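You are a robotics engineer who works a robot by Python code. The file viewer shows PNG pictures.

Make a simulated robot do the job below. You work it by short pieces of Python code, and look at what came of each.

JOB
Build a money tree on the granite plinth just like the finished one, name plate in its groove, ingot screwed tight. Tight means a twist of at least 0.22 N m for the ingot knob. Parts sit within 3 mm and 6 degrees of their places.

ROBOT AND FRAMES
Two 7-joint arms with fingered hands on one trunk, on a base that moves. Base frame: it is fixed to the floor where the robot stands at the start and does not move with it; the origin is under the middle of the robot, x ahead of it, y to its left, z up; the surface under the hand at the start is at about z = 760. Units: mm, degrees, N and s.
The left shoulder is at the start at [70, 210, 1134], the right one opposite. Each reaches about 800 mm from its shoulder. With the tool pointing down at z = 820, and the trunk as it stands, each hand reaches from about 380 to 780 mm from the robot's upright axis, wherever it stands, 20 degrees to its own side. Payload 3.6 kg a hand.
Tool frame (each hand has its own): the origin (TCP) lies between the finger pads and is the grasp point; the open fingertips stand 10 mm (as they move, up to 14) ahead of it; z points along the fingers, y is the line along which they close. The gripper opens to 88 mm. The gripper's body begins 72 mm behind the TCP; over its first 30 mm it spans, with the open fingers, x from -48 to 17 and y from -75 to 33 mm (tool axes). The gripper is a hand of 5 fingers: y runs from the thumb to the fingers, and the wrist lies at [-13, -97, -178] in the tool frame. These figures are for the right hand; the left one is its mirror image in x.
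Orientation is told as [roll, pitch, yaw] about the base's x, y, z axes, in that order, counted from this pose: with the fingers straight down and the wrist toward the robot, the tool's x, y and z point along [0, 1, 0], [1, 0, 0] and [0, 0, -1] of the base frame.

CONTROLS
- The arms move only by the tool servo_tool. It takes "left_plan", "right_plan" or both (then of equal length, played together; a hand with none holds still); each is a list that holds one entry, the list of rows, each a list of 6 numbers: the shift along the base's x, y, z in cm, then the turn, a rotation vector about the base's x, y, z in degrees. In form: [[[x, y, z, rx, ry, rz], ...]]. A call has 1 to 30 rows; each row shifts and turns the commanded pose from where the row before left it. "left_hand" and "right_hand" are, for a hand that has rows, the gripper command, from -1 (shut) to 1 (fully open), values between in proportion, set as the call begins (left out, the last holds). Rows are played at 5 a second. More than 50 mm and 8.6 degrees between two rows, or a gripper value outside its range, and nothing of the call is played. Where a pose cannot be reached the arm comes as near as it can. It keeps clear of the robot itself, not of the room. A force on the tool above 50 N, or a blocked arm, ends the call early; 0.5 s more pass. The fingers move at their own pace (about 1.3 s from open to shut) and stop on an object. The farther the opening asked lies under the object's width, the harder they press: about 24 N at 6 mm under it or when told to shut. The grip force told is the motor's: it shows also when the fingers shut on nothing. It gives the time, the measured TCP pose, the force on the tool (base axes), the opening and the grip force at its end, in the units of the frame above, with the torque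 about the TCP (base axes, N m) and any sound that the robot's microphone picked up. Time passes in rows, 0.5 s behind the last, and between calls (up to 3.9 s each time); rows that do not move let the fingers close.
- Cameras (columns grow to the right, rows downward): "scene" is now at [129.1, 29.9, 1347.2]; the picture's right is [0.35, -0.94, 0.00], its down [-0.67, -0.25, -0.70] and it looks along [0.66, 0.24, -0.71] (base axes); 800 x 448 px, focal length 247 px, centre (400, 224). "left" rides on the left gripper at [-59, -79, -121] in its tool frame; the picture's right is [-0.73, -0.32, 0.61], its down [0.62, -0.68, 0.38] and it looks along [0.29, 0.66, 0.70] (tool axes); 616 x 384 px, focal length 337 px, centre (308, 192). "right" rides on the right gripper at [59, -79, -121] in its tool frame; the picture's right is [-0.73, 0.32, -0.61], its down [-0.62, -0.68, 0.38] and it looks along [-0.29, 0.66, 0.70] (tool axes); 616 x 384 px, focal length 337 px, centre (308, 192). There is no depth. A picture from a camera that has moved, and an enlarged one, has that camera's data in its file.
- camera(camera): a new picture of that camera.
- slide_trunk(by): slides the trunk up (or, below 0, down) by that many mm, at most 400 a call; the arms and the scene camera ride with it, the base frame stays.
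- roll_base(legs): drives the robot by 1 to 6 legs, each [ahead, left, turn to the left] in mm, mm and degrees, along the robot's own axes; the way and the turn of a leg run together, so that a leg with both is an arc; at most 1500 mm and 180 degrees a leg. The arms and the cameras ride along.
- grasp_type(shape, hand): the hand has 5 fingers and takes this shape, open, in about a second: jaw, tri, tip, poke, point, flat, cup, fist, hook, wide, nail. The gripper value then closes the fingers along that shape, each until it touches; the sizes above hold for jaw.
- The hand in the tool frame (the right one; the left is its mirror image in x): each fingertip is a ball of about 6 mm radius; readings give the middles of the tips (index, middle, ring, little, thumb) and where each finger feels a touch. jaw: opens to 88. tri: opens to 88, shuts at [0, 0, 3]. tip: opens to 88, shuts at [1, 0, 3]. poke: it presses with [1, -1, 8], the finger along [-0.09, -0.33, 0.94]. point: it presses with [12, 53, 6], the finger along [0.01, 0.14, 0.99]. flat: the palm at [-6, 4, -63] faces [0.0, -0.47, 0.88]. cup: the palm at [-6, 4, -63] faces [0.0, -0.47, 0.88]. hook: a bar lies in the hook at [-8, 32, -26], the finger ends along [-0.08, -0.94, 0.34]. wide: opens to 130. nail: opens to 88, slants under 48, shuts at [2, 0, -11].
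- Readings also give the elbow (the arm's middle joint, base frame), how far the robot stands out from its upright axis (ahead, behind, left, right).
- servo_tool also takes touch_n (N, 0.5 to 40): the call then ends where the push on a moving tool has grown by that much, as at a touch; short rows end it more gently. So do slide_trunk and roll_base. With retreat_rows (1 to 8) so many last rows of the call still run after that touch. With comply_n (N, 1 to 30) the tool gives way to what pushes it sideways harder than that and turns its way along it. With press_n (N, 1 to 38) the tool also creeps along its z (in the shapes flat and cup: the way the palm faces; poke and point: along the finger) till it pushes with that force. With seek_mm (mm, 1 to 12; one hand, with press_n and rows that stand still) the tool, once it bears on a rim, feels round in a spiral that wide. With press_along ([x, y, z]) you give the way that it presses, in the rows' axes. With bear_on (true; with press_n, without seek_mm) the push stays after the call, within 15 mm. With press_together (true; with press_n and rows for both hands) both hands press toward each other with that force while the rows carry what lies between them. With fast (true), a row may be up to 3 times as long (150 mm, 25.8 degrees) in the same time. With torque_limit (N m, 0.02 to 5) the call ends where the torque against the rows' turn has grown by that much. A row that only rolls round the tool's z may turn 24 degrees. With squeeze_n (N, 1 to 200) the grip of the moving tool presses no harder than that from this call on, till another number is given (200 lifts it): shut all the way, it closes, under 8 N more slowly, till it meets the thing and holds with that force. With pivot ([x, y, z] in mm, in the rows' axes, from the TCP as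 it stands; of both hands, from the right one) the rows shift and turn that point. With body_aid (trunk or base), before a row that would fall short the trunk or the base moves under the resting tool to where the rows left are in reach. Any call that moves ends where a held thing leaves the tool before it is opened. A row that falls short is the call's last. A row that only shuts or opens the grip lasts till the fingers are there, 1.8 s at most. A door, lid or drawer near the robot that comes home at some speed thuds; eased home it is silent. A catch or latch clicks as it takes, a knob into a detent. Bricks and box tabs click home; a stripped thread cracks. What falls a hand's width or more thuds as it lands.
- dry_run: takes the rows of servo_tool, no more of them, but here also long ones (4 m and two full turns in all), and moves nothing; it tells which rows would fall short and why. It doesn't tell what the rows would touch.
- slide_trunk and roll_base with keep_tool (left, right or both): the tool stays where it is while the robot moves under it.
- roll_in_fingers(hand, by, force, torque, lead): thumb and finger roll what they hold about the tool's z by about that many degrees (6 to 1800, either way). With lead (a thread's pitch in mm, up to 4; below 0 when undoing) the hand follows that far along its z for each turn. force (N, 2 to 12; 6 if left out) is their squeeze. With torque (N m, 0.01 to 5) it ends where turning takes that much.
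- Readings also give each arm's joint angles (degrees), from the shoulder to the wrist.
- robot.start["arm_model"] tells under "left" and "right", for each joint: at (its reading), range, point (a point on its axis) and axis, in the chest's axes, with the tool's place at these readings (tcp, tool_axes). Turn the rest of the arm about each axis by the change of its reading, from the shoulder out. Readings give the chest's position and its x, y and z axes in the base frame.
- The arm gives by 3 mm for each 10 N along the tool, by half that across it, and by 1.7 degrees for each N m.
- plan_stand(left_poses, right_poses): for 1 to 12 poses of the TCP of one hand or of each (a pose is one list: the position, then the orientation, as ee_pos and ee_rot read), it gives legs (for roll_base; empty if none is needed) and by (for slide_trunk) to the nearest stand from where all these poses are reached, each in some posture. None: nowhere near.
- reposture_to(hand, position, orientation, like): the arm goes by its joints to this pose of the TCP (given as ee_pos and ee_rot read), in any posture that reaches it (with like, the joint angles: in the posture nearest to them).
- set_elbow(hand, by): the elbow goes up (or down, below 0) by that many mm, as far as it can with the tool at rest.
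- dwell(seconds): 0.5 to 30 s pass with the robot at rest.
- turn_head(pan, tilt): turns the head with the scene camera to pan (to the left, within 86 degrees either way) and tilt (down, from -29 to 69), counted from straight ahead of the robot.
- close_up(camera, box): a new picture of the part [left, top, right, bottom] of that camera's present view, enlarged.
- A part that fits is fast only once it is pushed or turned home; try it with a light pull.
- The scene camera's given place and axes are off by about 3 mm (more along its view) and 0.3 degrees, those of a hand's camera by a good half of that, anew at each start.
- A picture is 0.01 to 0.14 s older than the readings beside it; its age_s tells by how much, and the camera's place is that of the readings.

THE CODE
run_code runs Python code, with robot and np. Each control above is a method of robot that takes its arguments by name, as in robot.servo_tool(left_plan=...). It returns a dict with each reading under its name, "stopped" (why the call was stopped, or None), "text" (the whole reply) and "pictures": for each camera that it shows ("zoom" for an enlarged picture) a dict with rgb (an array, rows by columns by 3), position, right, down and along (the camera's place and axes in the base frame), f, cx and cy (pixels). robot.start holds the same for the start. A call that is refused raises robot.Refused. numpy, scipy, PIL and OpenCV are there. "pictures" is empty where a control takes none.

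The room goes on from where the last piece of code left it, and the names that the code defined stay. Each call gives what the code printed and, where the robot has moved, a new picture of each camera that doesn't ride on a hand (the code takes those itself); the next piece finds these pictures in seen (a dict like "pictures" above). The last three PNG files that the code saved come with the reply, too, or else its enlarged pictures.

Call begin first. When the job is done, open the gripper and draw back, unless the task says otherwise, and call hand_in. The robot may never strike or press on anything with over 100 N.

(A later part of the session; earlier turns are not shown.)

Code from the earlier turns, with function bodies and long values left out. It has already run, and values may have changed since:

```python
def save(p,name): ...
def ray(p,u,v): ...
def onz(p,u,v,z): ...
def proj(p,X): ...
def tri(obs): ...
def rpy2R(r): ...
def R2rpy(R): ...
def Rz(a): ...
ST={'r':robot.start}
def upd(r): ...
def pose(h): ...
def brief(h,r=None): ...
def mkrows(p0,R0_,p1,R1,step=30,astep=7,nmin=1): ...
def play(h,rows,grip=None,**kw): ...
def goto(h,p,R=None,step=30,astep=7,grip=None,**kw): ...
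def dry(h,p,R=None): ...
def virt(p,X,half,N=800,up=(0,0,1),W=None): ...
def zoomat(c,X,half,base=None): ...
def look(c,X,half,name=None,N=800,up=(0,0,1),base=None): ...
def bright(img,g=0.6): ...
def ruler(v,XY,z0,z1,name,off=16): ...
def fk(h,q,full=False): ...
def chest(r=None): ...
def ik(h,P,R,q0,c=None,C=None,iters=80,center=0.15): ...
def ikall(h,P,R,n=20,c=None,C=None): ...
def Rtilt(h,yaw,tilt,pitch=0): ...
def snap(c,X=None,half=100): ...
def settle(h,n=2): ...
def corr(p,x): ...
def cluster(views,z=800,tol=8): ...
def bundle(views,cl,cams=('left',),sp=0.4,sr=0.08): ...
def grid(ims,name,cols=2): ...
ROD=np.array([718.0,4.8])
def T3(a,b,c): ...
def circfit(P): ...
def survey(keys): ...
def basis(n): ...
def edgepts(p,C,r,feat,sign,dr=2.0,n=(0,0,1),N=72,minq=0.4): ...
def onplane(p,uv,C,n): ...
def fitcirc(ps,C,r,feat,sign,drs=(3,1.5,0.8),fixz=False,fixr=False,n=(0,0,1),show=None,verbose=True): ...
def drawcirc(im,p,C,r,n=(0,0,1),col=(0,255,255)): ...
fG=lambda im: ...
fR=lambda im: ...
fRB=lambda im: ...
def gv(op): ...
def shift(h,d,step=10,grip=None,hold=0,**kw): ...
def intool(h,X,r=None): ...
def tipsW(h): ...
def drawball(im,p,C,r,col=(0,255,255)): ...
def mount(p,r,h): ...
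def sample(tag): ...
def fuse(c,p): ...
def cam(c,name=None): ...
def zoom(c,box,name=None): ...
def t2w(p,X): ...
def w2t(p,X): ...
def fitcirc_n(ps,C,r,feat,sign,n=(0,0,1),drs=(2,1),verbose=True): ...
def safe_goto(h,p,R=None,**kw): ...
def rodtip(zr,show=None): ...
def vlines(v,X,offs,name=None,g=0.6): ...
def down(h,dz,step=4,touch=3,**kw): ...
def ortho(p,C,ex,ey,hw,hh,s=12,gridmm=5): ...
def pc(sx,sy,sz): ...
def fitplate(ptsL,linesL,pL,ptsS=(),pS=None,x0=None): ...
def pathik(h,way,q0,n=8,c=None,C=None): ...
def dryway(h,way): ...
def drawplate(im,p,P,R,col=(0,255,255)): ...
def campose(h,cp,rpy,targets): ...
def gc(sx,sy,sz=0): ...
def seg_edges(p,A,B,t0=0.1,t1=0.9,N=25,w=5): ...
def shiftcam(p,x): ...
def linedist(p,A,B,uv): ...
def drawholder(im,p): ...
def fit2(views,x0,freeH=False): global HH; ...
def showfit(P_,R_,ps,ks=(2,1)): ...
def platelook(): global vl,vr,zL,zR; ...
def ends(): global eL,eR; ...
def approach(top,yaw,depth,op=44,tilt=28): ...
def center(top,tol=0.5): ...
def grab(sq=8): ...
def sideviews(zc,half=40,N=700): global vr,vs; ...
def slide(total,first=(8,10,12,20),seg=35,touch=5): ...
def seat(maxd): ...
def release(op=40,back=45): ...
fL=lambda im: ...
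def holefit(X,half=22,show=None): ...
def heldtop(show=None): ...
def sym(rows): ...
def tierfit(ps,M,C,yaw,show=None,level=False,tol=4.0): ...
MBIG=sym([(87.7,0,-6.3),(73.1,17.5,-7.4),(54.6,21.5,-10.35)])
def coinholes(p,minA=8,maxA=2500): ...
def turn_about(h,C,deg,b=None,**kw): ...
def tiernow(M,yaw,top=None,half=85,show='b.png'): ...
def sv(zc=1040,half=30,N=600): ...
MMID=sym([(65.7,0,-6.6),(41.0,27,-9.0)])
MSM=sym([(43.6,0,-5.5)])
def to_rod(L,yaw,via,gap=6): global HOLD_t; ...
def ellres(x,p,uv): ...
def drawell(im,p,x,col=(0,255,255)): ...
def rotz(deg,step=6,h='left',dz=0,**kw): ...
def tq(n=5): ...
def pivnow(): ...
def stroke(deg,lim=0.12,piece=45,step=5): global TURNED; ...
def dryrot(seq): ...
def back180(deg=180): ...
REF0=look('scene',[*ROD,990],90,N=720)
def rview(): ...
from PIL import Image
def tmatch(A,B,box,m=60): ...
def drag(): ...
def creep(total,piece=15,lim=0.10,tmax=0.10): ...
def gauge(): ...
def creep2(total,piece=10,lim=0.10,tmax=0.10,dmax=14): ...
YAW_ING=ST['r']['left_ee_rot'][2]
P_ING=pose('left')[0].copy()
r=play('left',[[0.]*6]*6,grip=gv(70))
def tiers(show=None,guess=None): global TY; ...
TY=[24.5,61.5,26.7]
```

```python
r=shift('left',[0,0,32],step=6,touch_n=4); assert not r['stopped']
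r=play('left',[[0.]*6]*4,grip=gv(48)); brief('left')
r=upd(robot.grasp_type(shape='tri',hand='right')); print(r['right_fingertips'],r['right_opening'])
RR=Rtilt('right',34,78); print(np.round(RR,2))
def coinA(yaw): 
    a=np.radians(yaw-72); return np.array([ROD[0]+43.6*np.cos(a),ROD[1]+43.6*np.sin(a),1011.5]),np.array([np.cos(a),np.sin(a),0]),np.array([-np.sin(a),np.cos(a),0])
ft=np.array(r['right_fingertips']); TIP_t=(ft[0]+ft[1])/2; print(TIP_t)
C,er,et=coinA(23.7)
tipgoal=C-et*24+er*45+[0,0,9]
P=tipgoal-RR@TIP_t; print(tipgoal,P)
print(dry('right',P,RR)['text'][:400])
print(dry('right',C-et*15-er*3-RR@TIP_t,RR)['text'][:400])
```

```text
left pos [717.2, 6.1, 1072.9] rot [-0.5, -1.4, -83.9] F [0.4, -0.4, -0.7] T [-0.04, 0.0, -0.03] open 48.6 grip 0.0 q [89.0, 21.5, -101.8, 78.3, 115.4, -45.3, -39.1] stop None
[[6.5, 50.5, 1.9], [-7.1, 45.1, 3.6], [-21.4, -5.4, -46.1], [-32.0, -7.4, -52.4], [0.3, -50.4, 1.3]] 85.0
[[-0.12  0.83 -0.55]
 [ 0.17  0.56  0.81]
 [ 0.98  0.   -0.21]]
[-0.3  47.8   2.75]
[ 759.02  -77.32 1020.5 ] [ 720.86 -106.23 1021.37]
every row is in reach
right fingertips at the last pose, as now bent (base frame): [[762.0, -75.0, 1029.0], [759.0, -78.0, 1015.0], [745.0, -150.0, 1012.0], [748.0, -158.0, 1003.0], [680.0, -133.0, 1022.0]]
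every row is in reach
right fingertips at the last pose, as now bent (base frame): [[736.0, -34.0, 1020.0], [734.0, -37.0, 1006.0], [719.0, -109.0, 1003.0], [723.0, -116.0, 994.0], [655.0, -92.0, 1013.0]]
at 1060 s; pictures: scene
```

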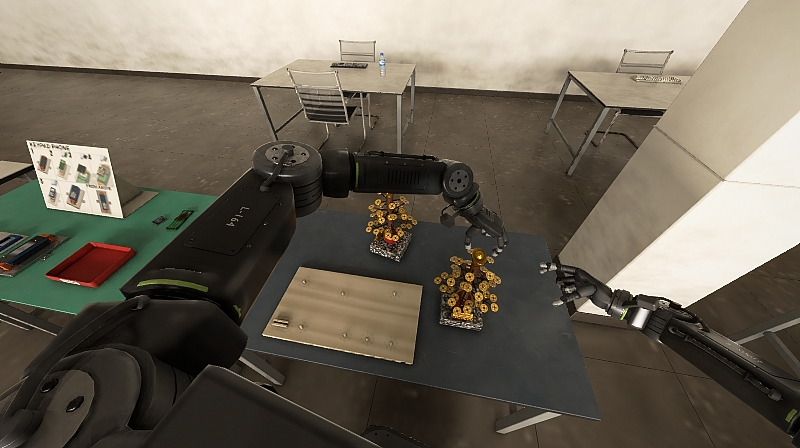

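```python
r=play('right',[[0.]*6]*4,grip=gv(80)); print(r['right_fingertips'],r['right_opening'])
ft=np.array(r['right_fingertips']); TIP_t=(ft[0]+ft[1])/2
r=goto('right',tipgoal-RR@TIP_t,RR,step=10,astep=4,touch_n=4); settle('right'); brief('right')
def rtips():
    p,R=pose('right'); return p+np.array(ST['r']['right_fingertips'])@R.T
print(rtips())
a=look('scene',[735,-35,1011],70,N=700); b=look('right',[735,-35,1011],60,N=700); grid([bright(a['rgb']),bright(b['rgb'])],'a.png')
L=cam('left'); Image.fromarray(bright(L['rgb'])).save('c.png')
```

```text
[[6.6, 46.1, 4.1], [-7.5, 46.4, 3.9], [-20.5, -6.2, -46.6], [-31.0, -7.6, -51.0], [0.2, -47.0, 1.8]] 80.3
right pos [723.2, -106.5, 1023.0] rot [77.9, 0.2, 34.0] F [0.1, 0.4, 0.2] T [0.02, 0.0, 0.03] open 80.3 grip 0.0 q [62.4, 32.5, -93.3, 39.8, -4.0, 74.7, 144.5] stop None
[[ 758.42  -76.24 1028.43]
 [ 760.39  -78.71 1014.69]
 [ 745.91 -151.32 1012.75]
 [ 748.36 -157.52 1003.41]
 [ 683.23 -131.29 1022.98]]
at 1065 s; pictures: scene, a.png, c.png
```

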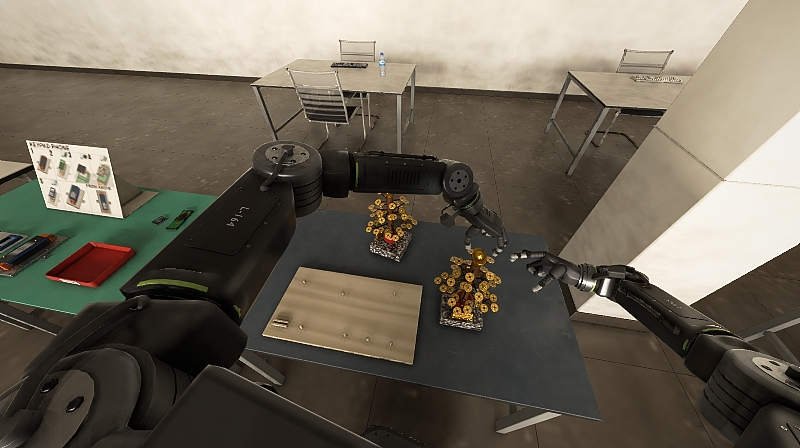

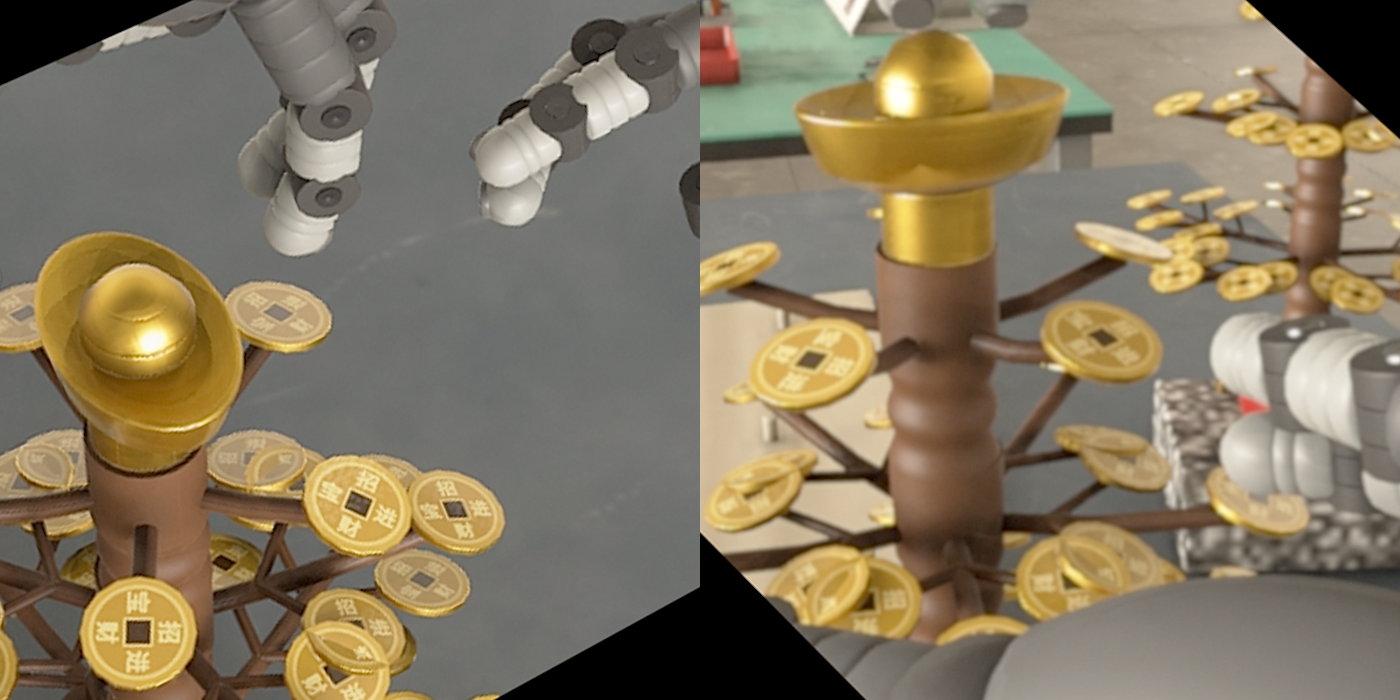

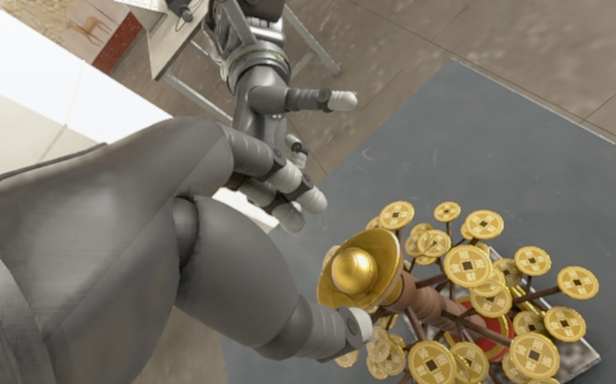

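```python
def smallR(yaw):
    zz=zoomat('right',[*ROD,1011],65); return tierfit([zz],MSM,np.array([*ROD,1017.]),yaw,level=True,show='b.png')
x=smallR(23.7)
off=x[:3]-[*ROD,1017]; print(off)
C,er,et=coinA(23.7)
tp=rtips()[:2].mean(0)
g1=C+off-et*23+er*18+[0,0,1]; g2=C+off-et*23-er*1
r=shift('right',g1-tp,step=5,touch_n=2); assert not r['stopped']
r=shift('right',g2-g1,step=3,touch_n=2); settle('right'); brief('right'); print(rtips())
def vv():
    a=look('scene',[735,-30,1011],45,N=700); b=look('right',[735,-30,1011],40,N=700); grid([bright(a['rgb']),bright(b['rgb'])],'a.png')
vv()
```

```text
tier [ 716.42    4.89 1015.21] tilt rx,ry [ 0. -0.] yaw mod 72: 23.3 n 3 mad 0.01
[-1.58  0.09 -1.79]
right pos [692.6, -71.1, 1013.2] rot [77.9, 0.2, 34.0] F [0.2, -0.2, -0.3] T [0.0, -0.01, 0.01] open 80.3 grip 0.0 q [60.2, 37.5, -93.2, 56.7, -4.3, 62.7, 143.0] stop None
[[ 727.82  -40.84 1018.63]
 [ 729.79  -43.31 1004.89]
 [ 715.31 -115.92 1002.95]
 [ 717.76 -122.12  993.61]
 [ 652.63  -95.89 1013.18]]
at 1069 s; pictures: scene, b.png, a.png
```

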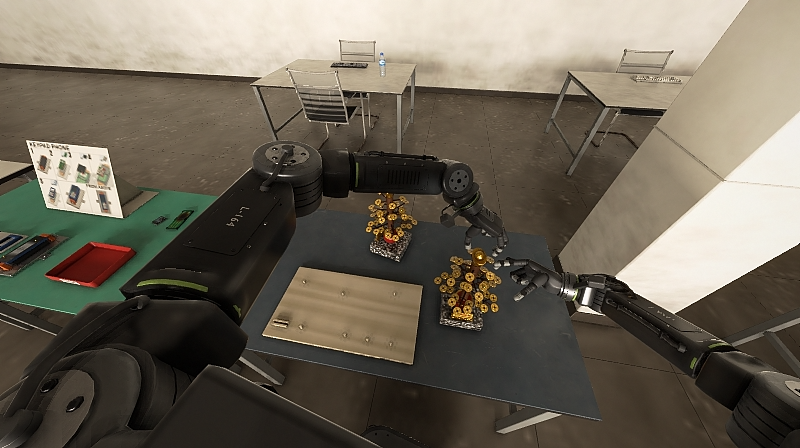

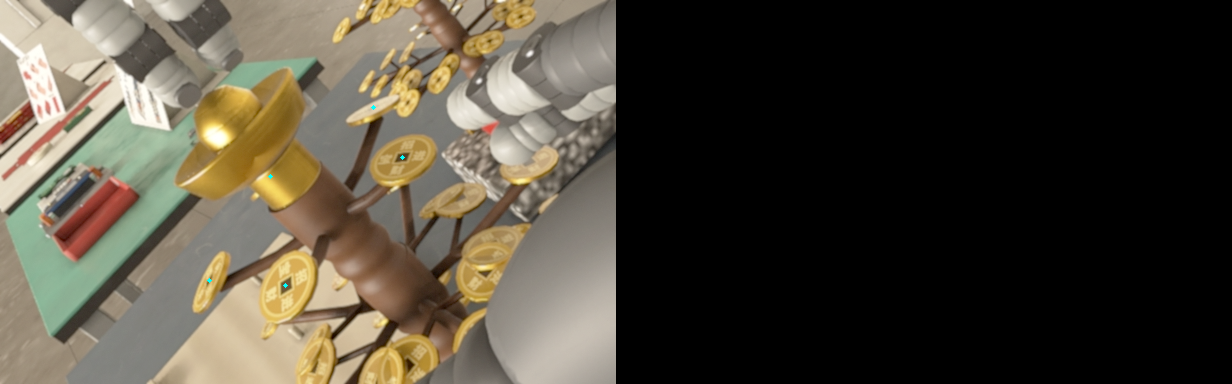

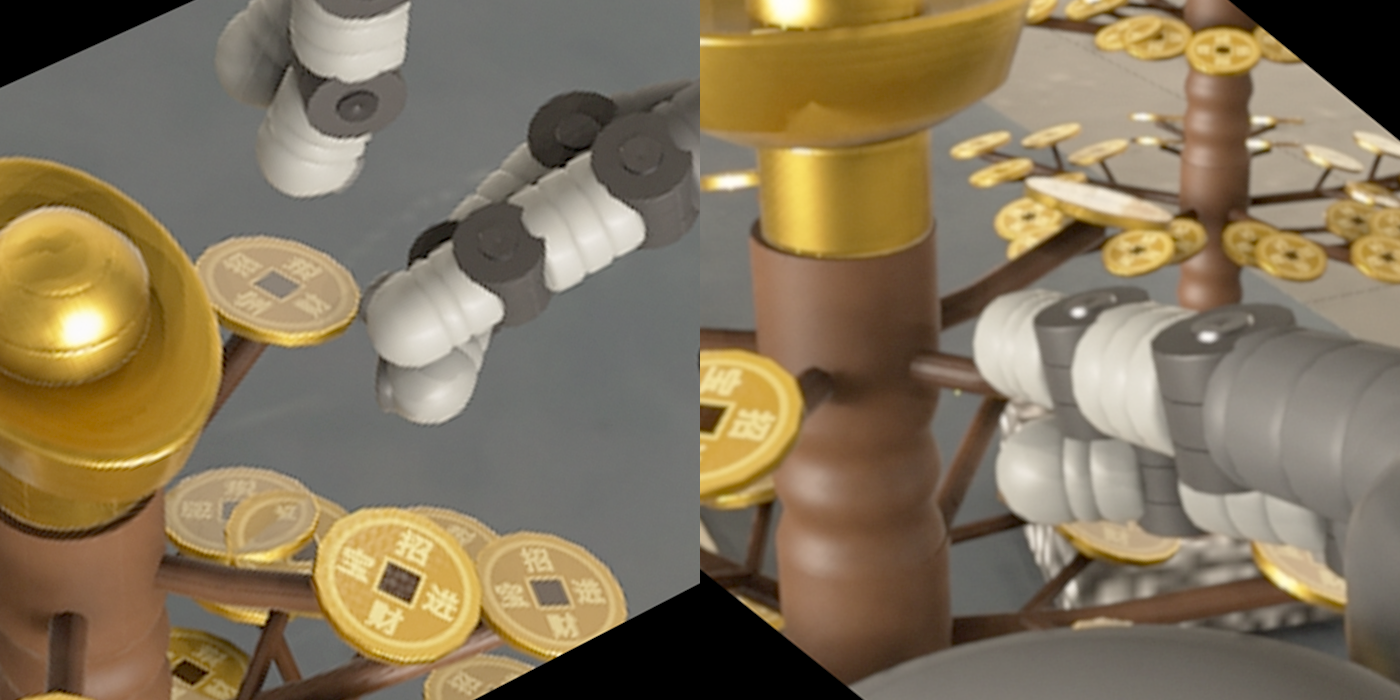

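```python
import io,contextlib
def ty():
    with contextlib.redirect_stdout(io.StringIO()): o=tiers()
    print('   yaws',np.round(TY,1)); return TY
def rF(n=2):
    r=upd(robot.dwell(seconds=0.5*n)); return np.array(r['right_mean force'])
r=shift('right',-er*4,step=2,touch_n=2); assert not r['stopped']
for i in range(6):
    r=shift('right',et*2,step=0.7,hold=2); F=rF(); print(i,F,'Ft %.1f'%(F@et)); ty()
    if np.linalg.norm(F)>3 or TY[0]>29.5: break
vv()
```

```text
0 [-0.06  0.03 -0.06] Ft -0.0
   yaws [23.7 59.3 26.2]
1 [-0.32  0.32 -0.15] Ft -0.0
   yaws [23.7 59.3 26.2]
2 [-0.75 -0.62 -0.23] Ft -1.0
   yaws [24.1 59.7 26.4]
3 [-1.13 -1.87 -1.39] Ft -2.1
   yaws [25.7 60.9 26.9]
4 [-0.04  0.17 -0.29] Ft 0.1
   yaws [29.3 62.3 27.4]
5 [-0.65 -0.8  -0.43] Ft -1.0
   yaws [29.8 62.7 27.6]
at 1083 s; pictures: scene, a.png
```

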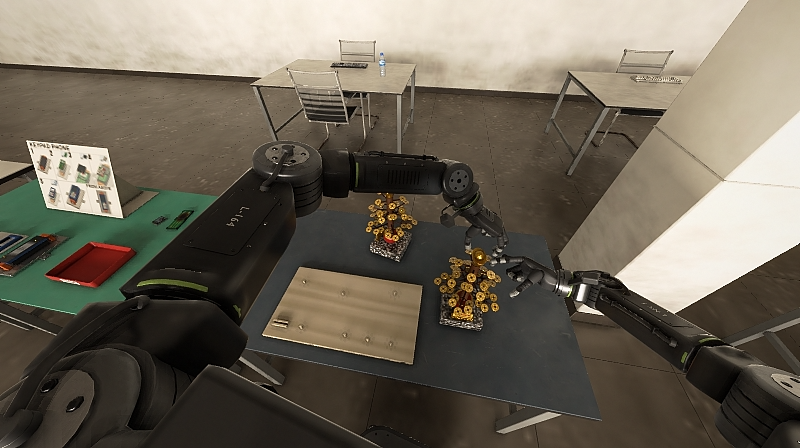

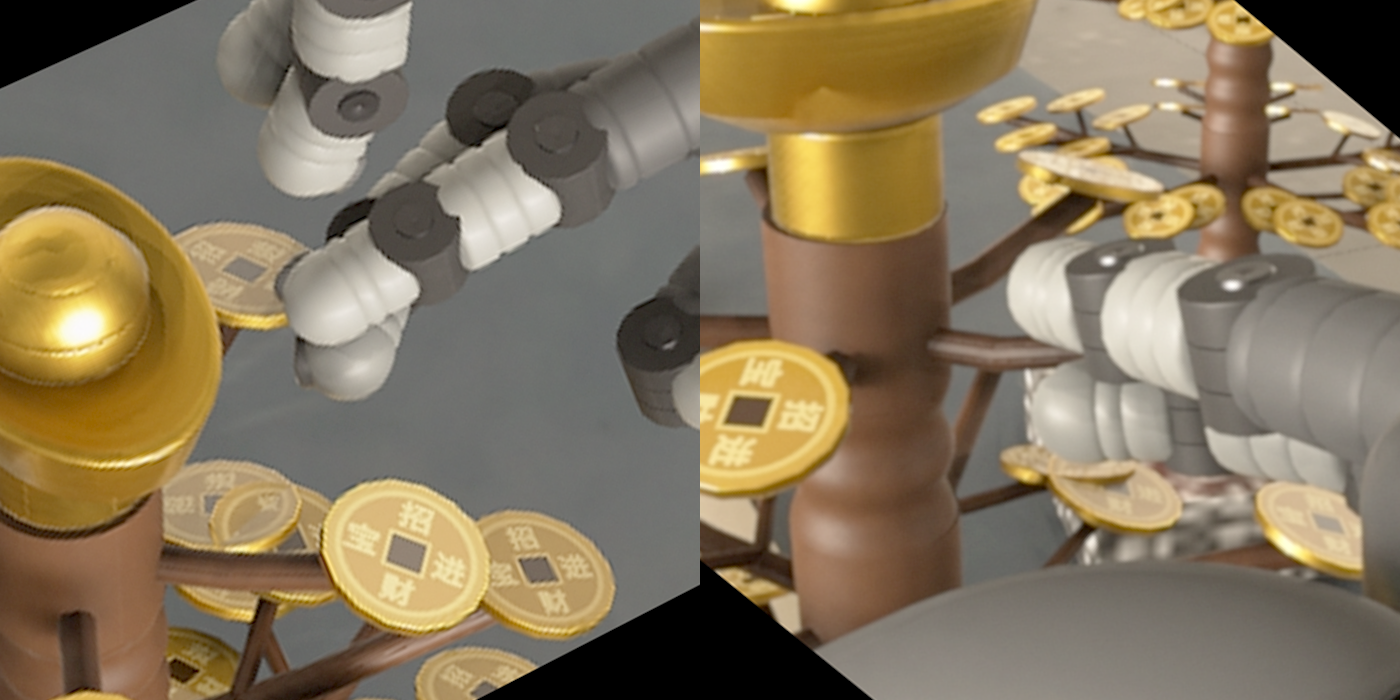

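```python
r=shift('right',et*1.2,step=0.6,hold=2); print(rF(4)); ty()
r=play('left',[[0.]*6]*3,grip=gv(50))
r=shift('left',[0,0,-31],step=4,touch_n=3); assert not r['stopped']; settle('left'); brief('left'); print(rF()); 
T0,F0=tq(4); print('free',T0,F0)
r=grab(16); T,F=tq(2); print(T,F); ty()
def tight(total,piece=10,tmax=0.25):
    for i in range(int(round(total/piece))):
        st=stroke(piece,lim=0.25,piece=piece,step=3.4)
        T,F=tq(2); Fr=np.array(ST['r']['right_mean force']); print('   T',T,'Fright',Fr,'-> %.3f Nm'%(-(Fr@et)*0.0436)); y=ty()
        if st: return st
        if T[2]>tmax: return 'torque'
        if y[0]<25.5 or y[1]<61 or np.linalg.norm(Fr)>7: return 'drag'
print(tight(40))
vv()
```

```text
[-0.3  -0.65 -0.22]
   yaws [32.1 64.  28. ]
left pos [716.5, 4.2, 1040.1] rot [-0.2, -1.2, -84.0] F [-0.8, -0.3, -0.6] T [-0.01, 0.03, 0.0] open 50.4 grip 0.0 q [86.7, 20.5, -103.9, 77.0, 115.2, -42.3, -40.9] stop None
[-0.23 -0.75  0.28]
free [0.01 0.   0.  ] [ 0.02  0.03 -0.14]
left pos [717.3, 5.1, 1039.6] rot [-0.2, -1.3, -84.0] F [-0.9, -2.1, -0.9] T [-0.03, 0.01, 0.03] open 23.7 grip 15.5 q [86.7, 20.5, -103.9, 77.1, 115.1, -42.2, -40.9] stop None
[-0.17, -0.8, 0.06] [-7.3, 17.8, 3.1] [-0.1, -20.4, 1.8] [[-7.4, 15.4, 2.4], [6.7, 14.0, 2.5], None, None, [-0.6, -16.1, 1.7]]
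[-0.01  0.02  0.01] [-0.69 -1.75  0.2 ]
   yaws [32.6 64.5 28.2]
yaw -93.8 pos [717.4, 5.0, 1039.8] F [-1.44 -2.13 -0.58] T [-0.04 -0.01  0.1 ] open 23.1 tot 1379
   T [-0.04 -0.01  0.04] Fright [ 0.08 -0.38  0.1 ] -> 0.008 Nm
   yaws [31.7 64.  27.9]
yaw -104.1 pos [716.2, 5.0, 1040.9] F [ 1.17 -1.29 -0.36] T [-0.01 -0.01  0.04] open 14.9 tot 1389
   T [-0.01 -0.02  0.04] Fright [-0.17 -0.71 -0.12] -> 0.026 Nm
   yaws [31.6 63.9 27.8]
yaw -114.1 pos [716.0, 3.5, 1040.6] F [ 2.17 -2.6   0.22] T [-0.04 -0.04  0.11] open 13.5 tot 1399
   T [-0.08 -0.1   0.07] Fright [-0.47 -0.27  0.41] -> 0.023 Nm
   yaws [30.1 62.5 27.1]
yaw -123.9 pos [717.7, 4.8, 1042.6] F [ 3.98 -3.21  0.38] T [0.04 0.01 0.03] open 10.6 tot 1408
   T [-0.01  0.01  0.06] Fright [-0.27  0.04  0.15] -> 0.008 Nm
   yaws [28.5 67.7 26. ]
None
at 1113 s; pictures: scene, a.png
```

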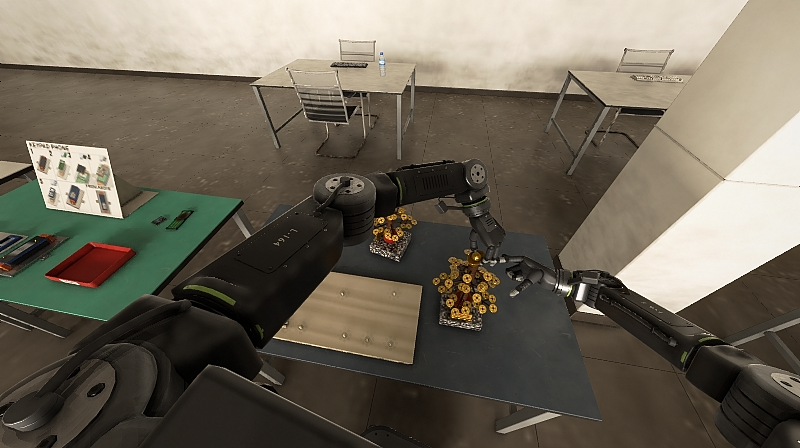

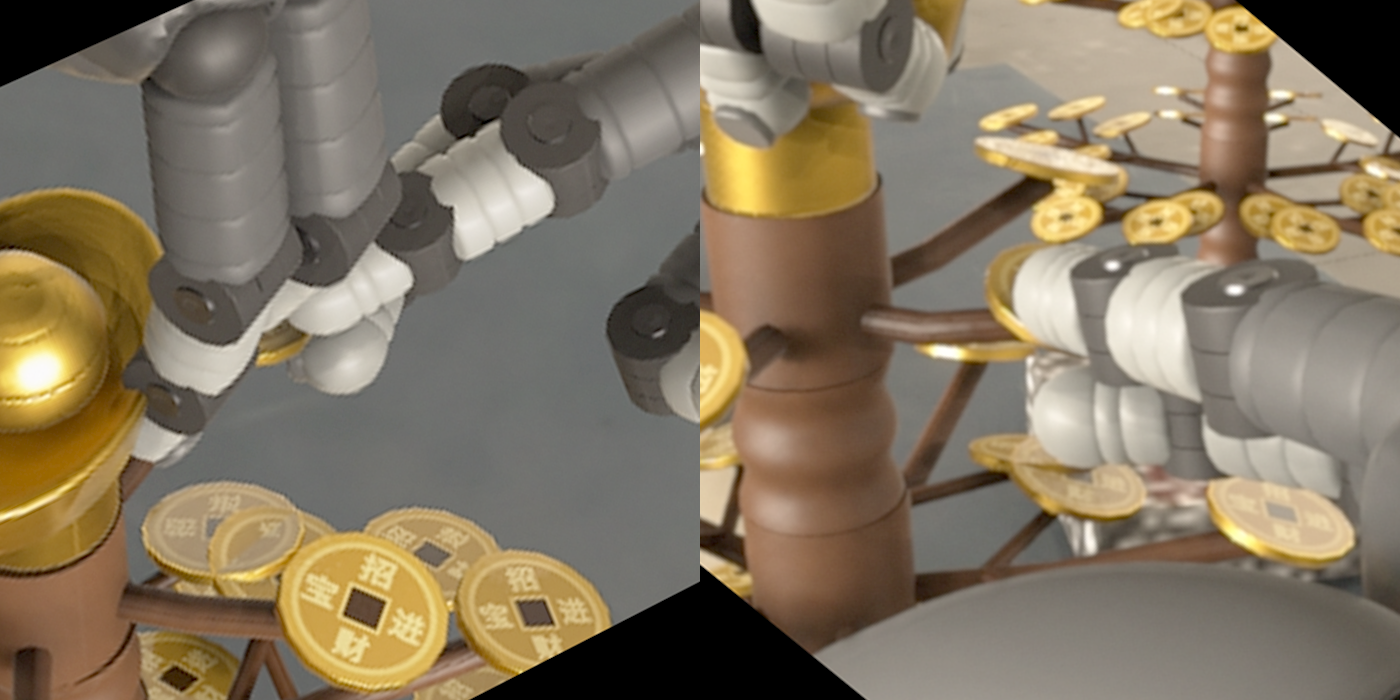

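```python
r=ST['r']; print(r['left_fingertips'],r['left_touch'],r['left_finger_force'],r['right_touch'] if 'right_touch' in r else None)
a=look('scene',[*ROD,860],110,N=700); b=look('scene',[*ROD,1030],50,N=700); grid([bright(a['rgb']),bright(b['rgb'])],'a.png')
L=cam('left'); Rr=cam('right'); grid([bright(L['rgb']),bright(Rr['rgb'])],'c.png')
zz=zoomat('scene',[*ROD,965],110)
o=tierfit([zz],MBIG,np.array([714,10,911.5]),27,show='b.png')
```

```text
[[-6.8, 13.0, 3.7], [8.0, 6.2, 1.3], [21.8, -4.3, -55.4], [30.5, -4.2, -60.3], [0.3, -14.7, 2.9]] [[-7.1, 12.9, 3.9], [6.5, 6.0, 2.3], None, None, [-0.2, -14.3, 2.0]] 15.9 None

tier [716.44  12.24 912.94] tilt rx,ry [-1.13 -1.54] yaw mod 72: 25.6 n 19 mad 0.04
at 1113 s; pictures: a.png, c.png, b.png
```

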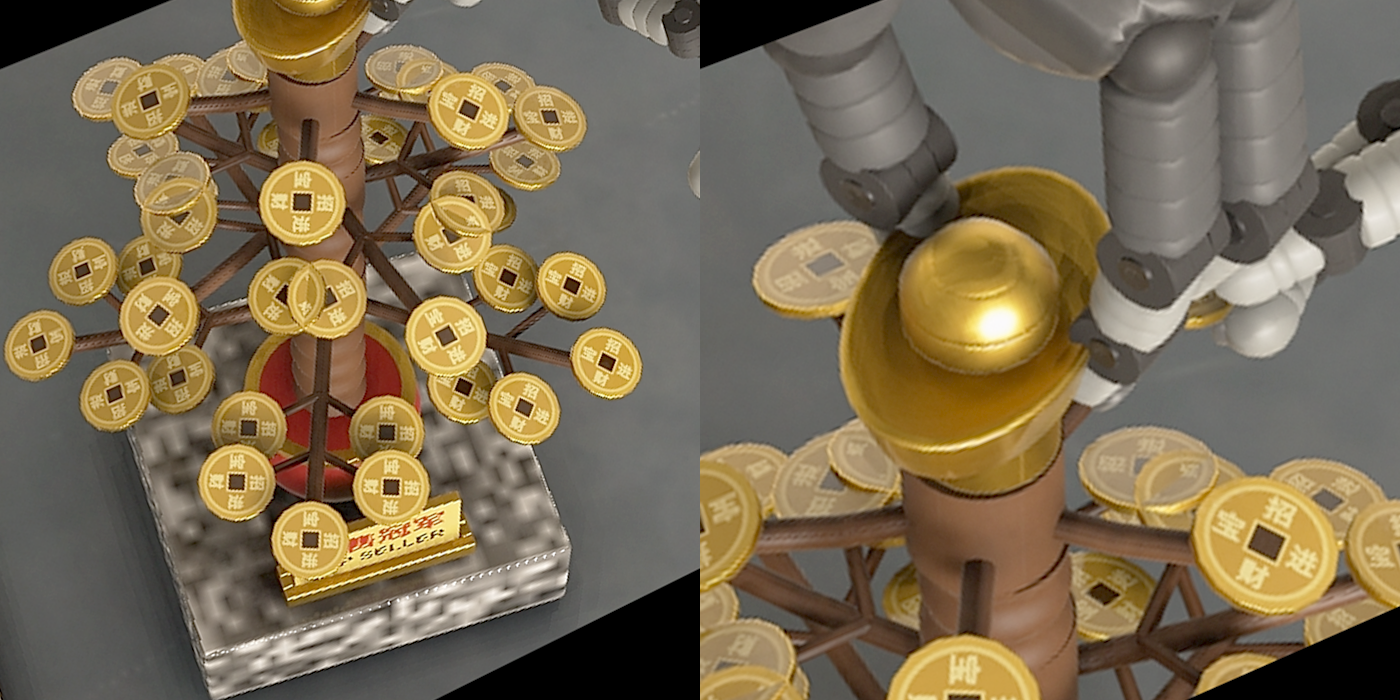

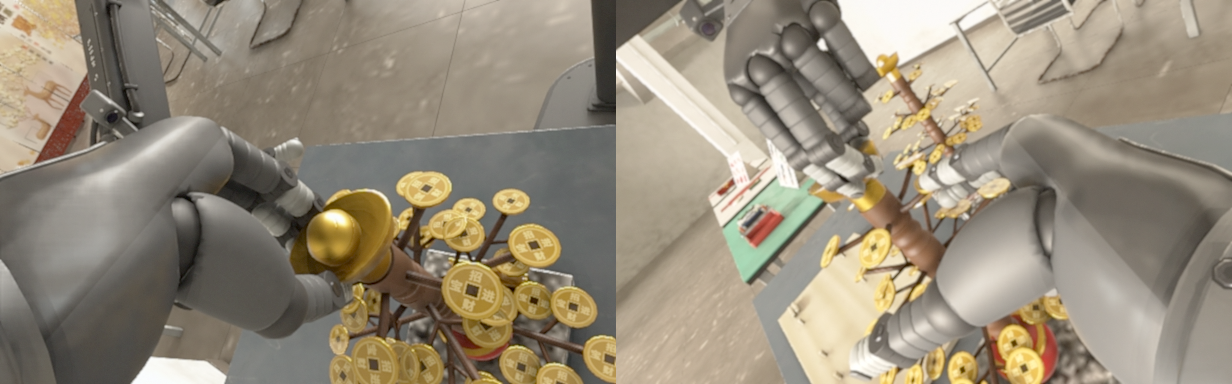

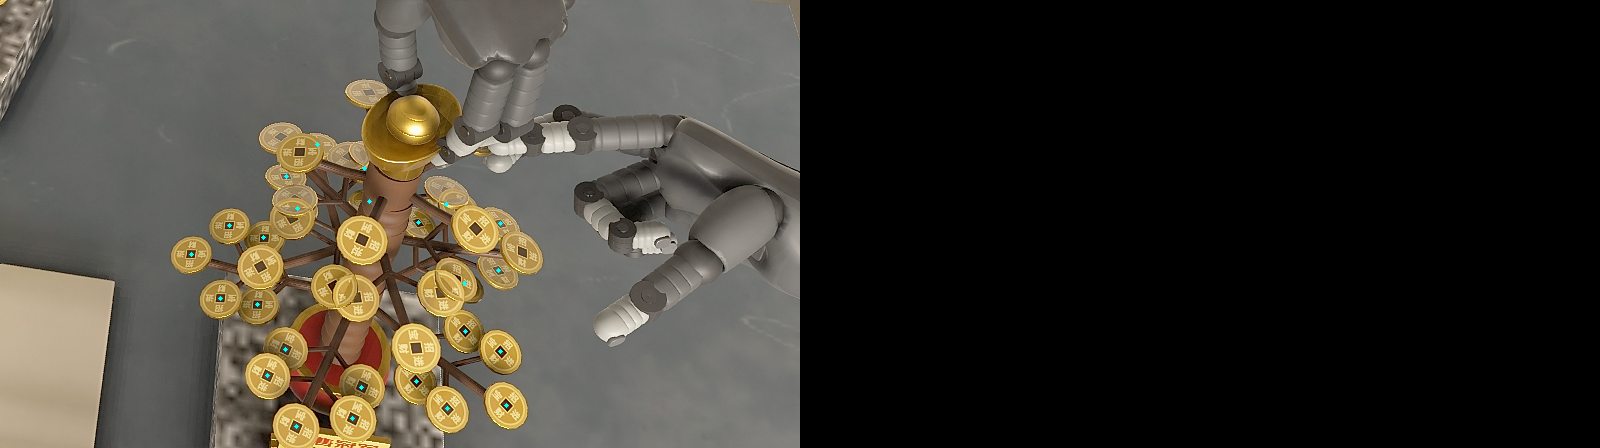

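```python
r=shift('right',-et*3,step=1)
u=np.array([7.5,-5.5,0]); u/=np.linalg.norm(u)
for i in range(10):
    r=shift('left',u*1.2+[0,0,-0.15],step=0.4,hold=3); F=np.array(r['left_mean force']); print(i,F,r['left_opening'],r['left_ee_pos'])
    if F@u<1.0: break
zz=zoomat('scene',[*ROD,965],110)
o=tierfit([zz],MBIG,np.array([719,9,911.5]),27,show='b.png')
```

```text
0 [ 4.15 -3.23 -0.11] 1.3 [720.7, 1.9, 1039.9]
1 [ 3.74 -2.87 -0.34] 1.3 [720.0, 1.3, 1039.9]
2 [ 3.58 -3.03  0.32] 1.4 [720.2, 1.5, 1040.2]
3 [ 4.   -2.77 -0.49] 1.4 [722.6, -0.8, 1040.1]
4 [ 3.76 -2.84  0.08] 1.4 [723.4, -1.4, 1039.7]
5 [ 3.64 -2.83  0.1 ] 1.3 [723.9, -1.9, 1041.9]
6 [ 3.68 -3.66 -0.02] 0.0 [723.8, -3.6, 1042.0]
STOPPED: stopped in row 7 (left hand): the held thing left the tool; the commanded pose is now the measured one
7 [ 1.35 -4.32 -0.89] 0.0 [724.3, -4.8, 1040.5]
8 [ 0.26 -3.86 -2.23] 0.0 [725.8, -5.3, 1041.7]
9 [ 0.35 -4.13 -1.32] 0.0 [726.0, -7.8, 1040.9]

tier [717.19  12.29 911.7 ] tilt rx,ry [-1.3  -6.25] yaw mod 72: 29.4 n 3 mad 0.22
at 1132 s; pictures: scene, b.png
```

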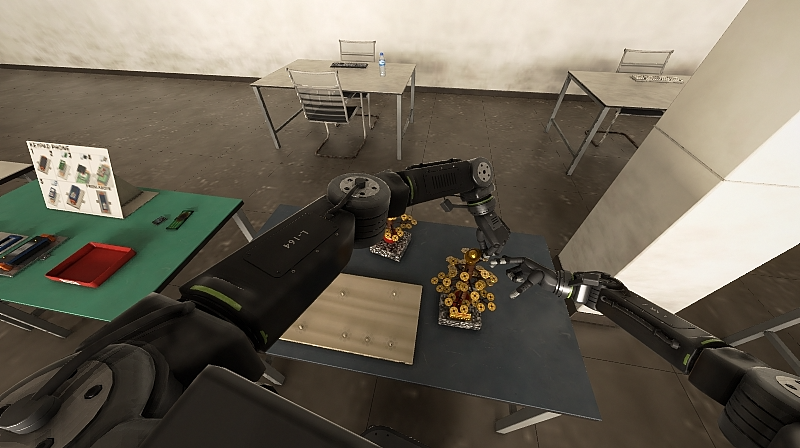

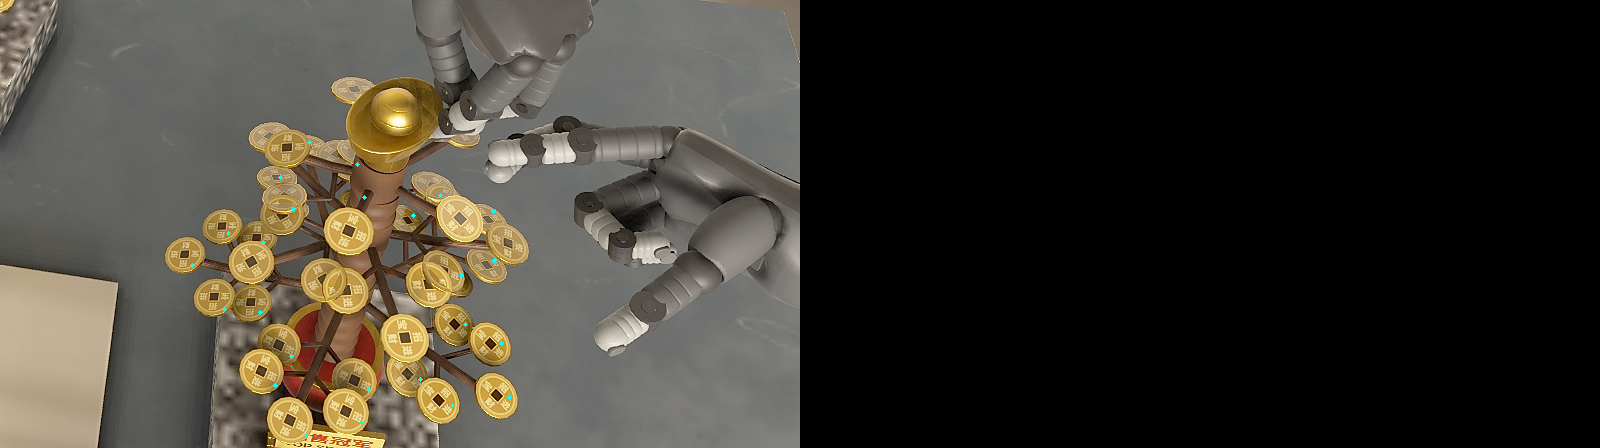

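```python
r=ST['r']; print(r['left_fingertips'],r.get('left_touch'),r['left_finger_force']); brief('left'); brief('right')
a=look('scene',[*ROD,860],110,N=700); b=look('scene',[*ROD,1030],50,N=700); grid([bright(a['rgb']),bright(b['rgb'])],'a.png')
a=look('right',[718,5,1030],55,N=700); b=look('left',[716,12,1040],55,N=700); grid([bright(a['rgb']),bright(b['rgb'])],'c.png')
zz=zoomat('scene',[*ROD,965],110)
o=tierfit([zz],MBIG,np.array([717,17,913.5]),26,show='b.png')
```

```text
[[-8.2, 1.7, 2.8], [9.2, -5.7, -0.6], [21.8, -4.3, -55.4], [30.5, -4.2, -60.3], [0.1, 7.4, -3.6]] [[-7.7, 1.4, -1.3], None, None, None, None] 16.1
left pos [726.0, -7.8, 1040.9] rot [-0.1, -1.2, -123.9] F [-0.4, -3.7, -1.6] T [-0.03, -0.02, 0.04] open 0.0 grip 16.1 q [81.5, 1.1, -96.0, 38.1, 128.5, -79.6, -94.0] stop None
right pos [696.5, -62.6, 1012.3] rot [77.9, 0.1, 34.1] F [-0.4, 0.1, 0.2] T [-0.02, -0.02, -0.02] open 80.4 grip 0.0 q [60.4, 36.3, -93.1, 56.3, -4.4, 61.9, 143.4] stop None

tier [717.77  17.38 912.89] tilt rx,ry [-2.26 -0.55] yaw mod 72: 26.3 n 19 mad 0.04
at 1132 s; pictures: a.png, c.png, b.png
```

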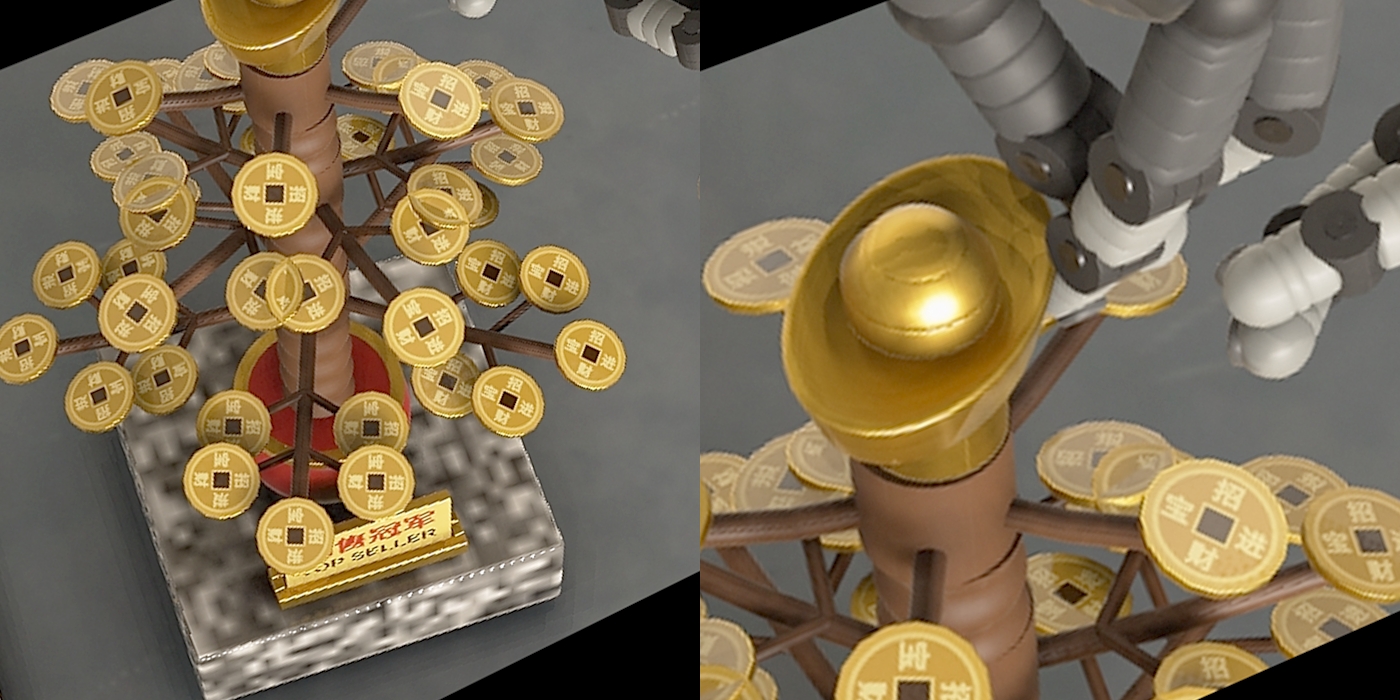

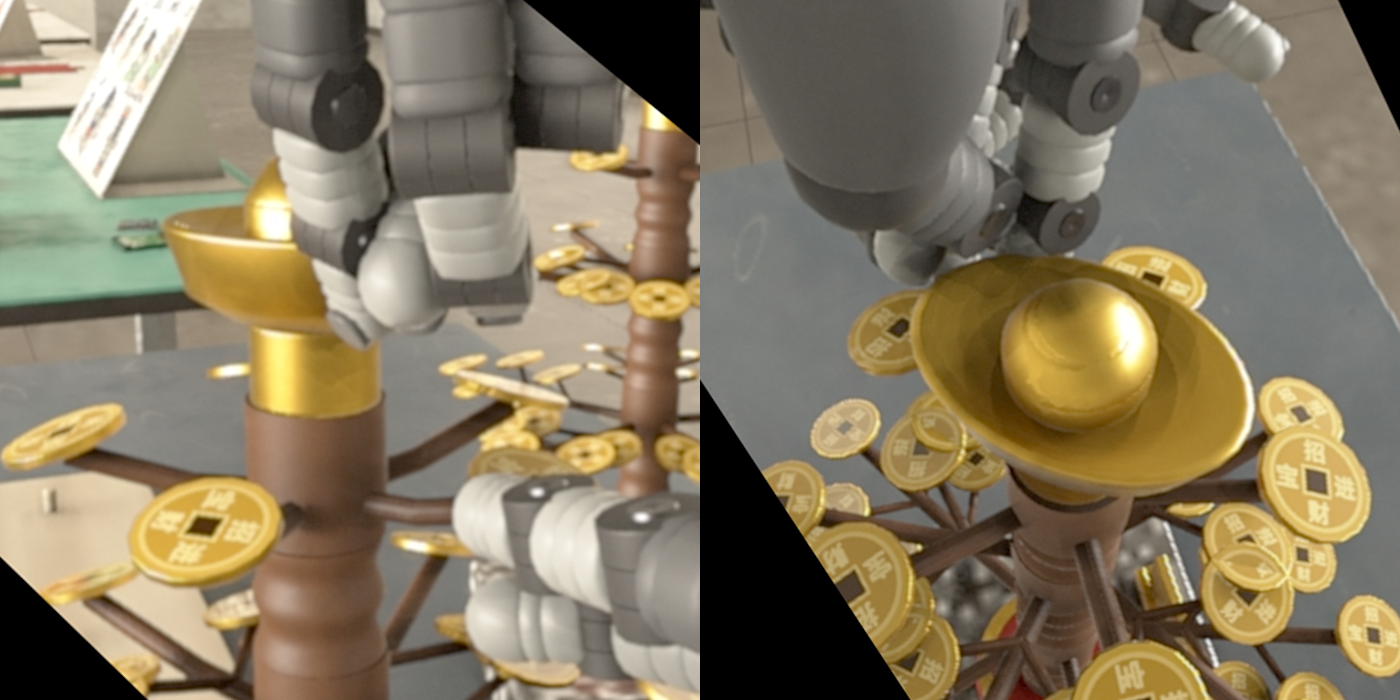

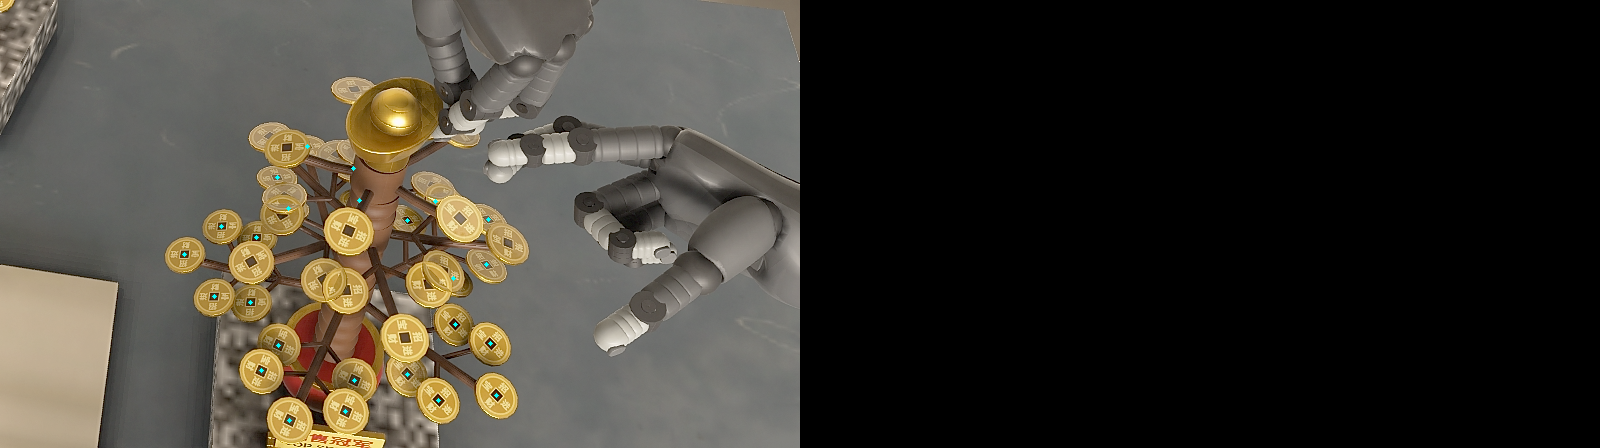

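```python
r=shift('right',er*45+[0,0,3],step=3,touch_n=2); assert not r['stopped']
u=np.array([0.22,-0.975,0])
for i in range(12):
    r=shift('left',u*1.5,step=0.5,hold=2); F=np.array(r['left_mean force']); print(i,F,r['left_ee_pos'],r.get('left_sound',r.get('sound')))
    if np.linalg.norm(F)<0.7: break
zz=zoomat('scene',[*ROD,965],110)
o=tierfit([zz],MBIG,np.array([719.5,11,911.5]),26,show=None)
a=look('scene',[*ROD,860],110,N=700); b=look('scene',[*ROD,1030],50,N=700); grid([bright(a['rgb']),bright(b['rgb'])],'a.png')
```

```text
0 [-0.29 -4.69 -1.72] [726.7, -7.6, 1041.0] None
1 [-1.21 -4.5  -1.55] [726.6, -9.7, 1041.1] None
2 [-0.68 -3.9  -2.9 ] [727.1, -11.6, 1040.6] None
3 [-0.07 -3.39 -3.19] [727.7, -12.3, 1040.7] None
4 [-0.06 -3.98 -3.3 ] [728.2, -13.6, 1041.1] None
5 [-0.24 -4.04 -3.18] [727.8, -15.6, 1041.5] None
6 [-0.86 -3.57 -3.05] [728.6, -17.5, 1039.6] None
7 [-0.95 -4.32 -3.24] [729.9, -17.7, 1040.5] None
8 [-0.27 -2.69 -2.32] [728.7, -17.5, 1041.6] None
9 [-0.21 -1.42 -1.02] [727.8, -21.1, 1040.9] None
10 [ 0.01 -1.15 -0.13] [729.3, -20.8, 1041.5] None
11 [-0.04 -0.11 -0.25] [730.8, -21.8, 1041.6] None

tier [719.23  11.25 910.4 ] tilt rx,ry [ 0.13 -0.21] yaw mod 72: 26.7 n 19 mad 0.04
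at 1150 s; pictures: scene, a.png
```

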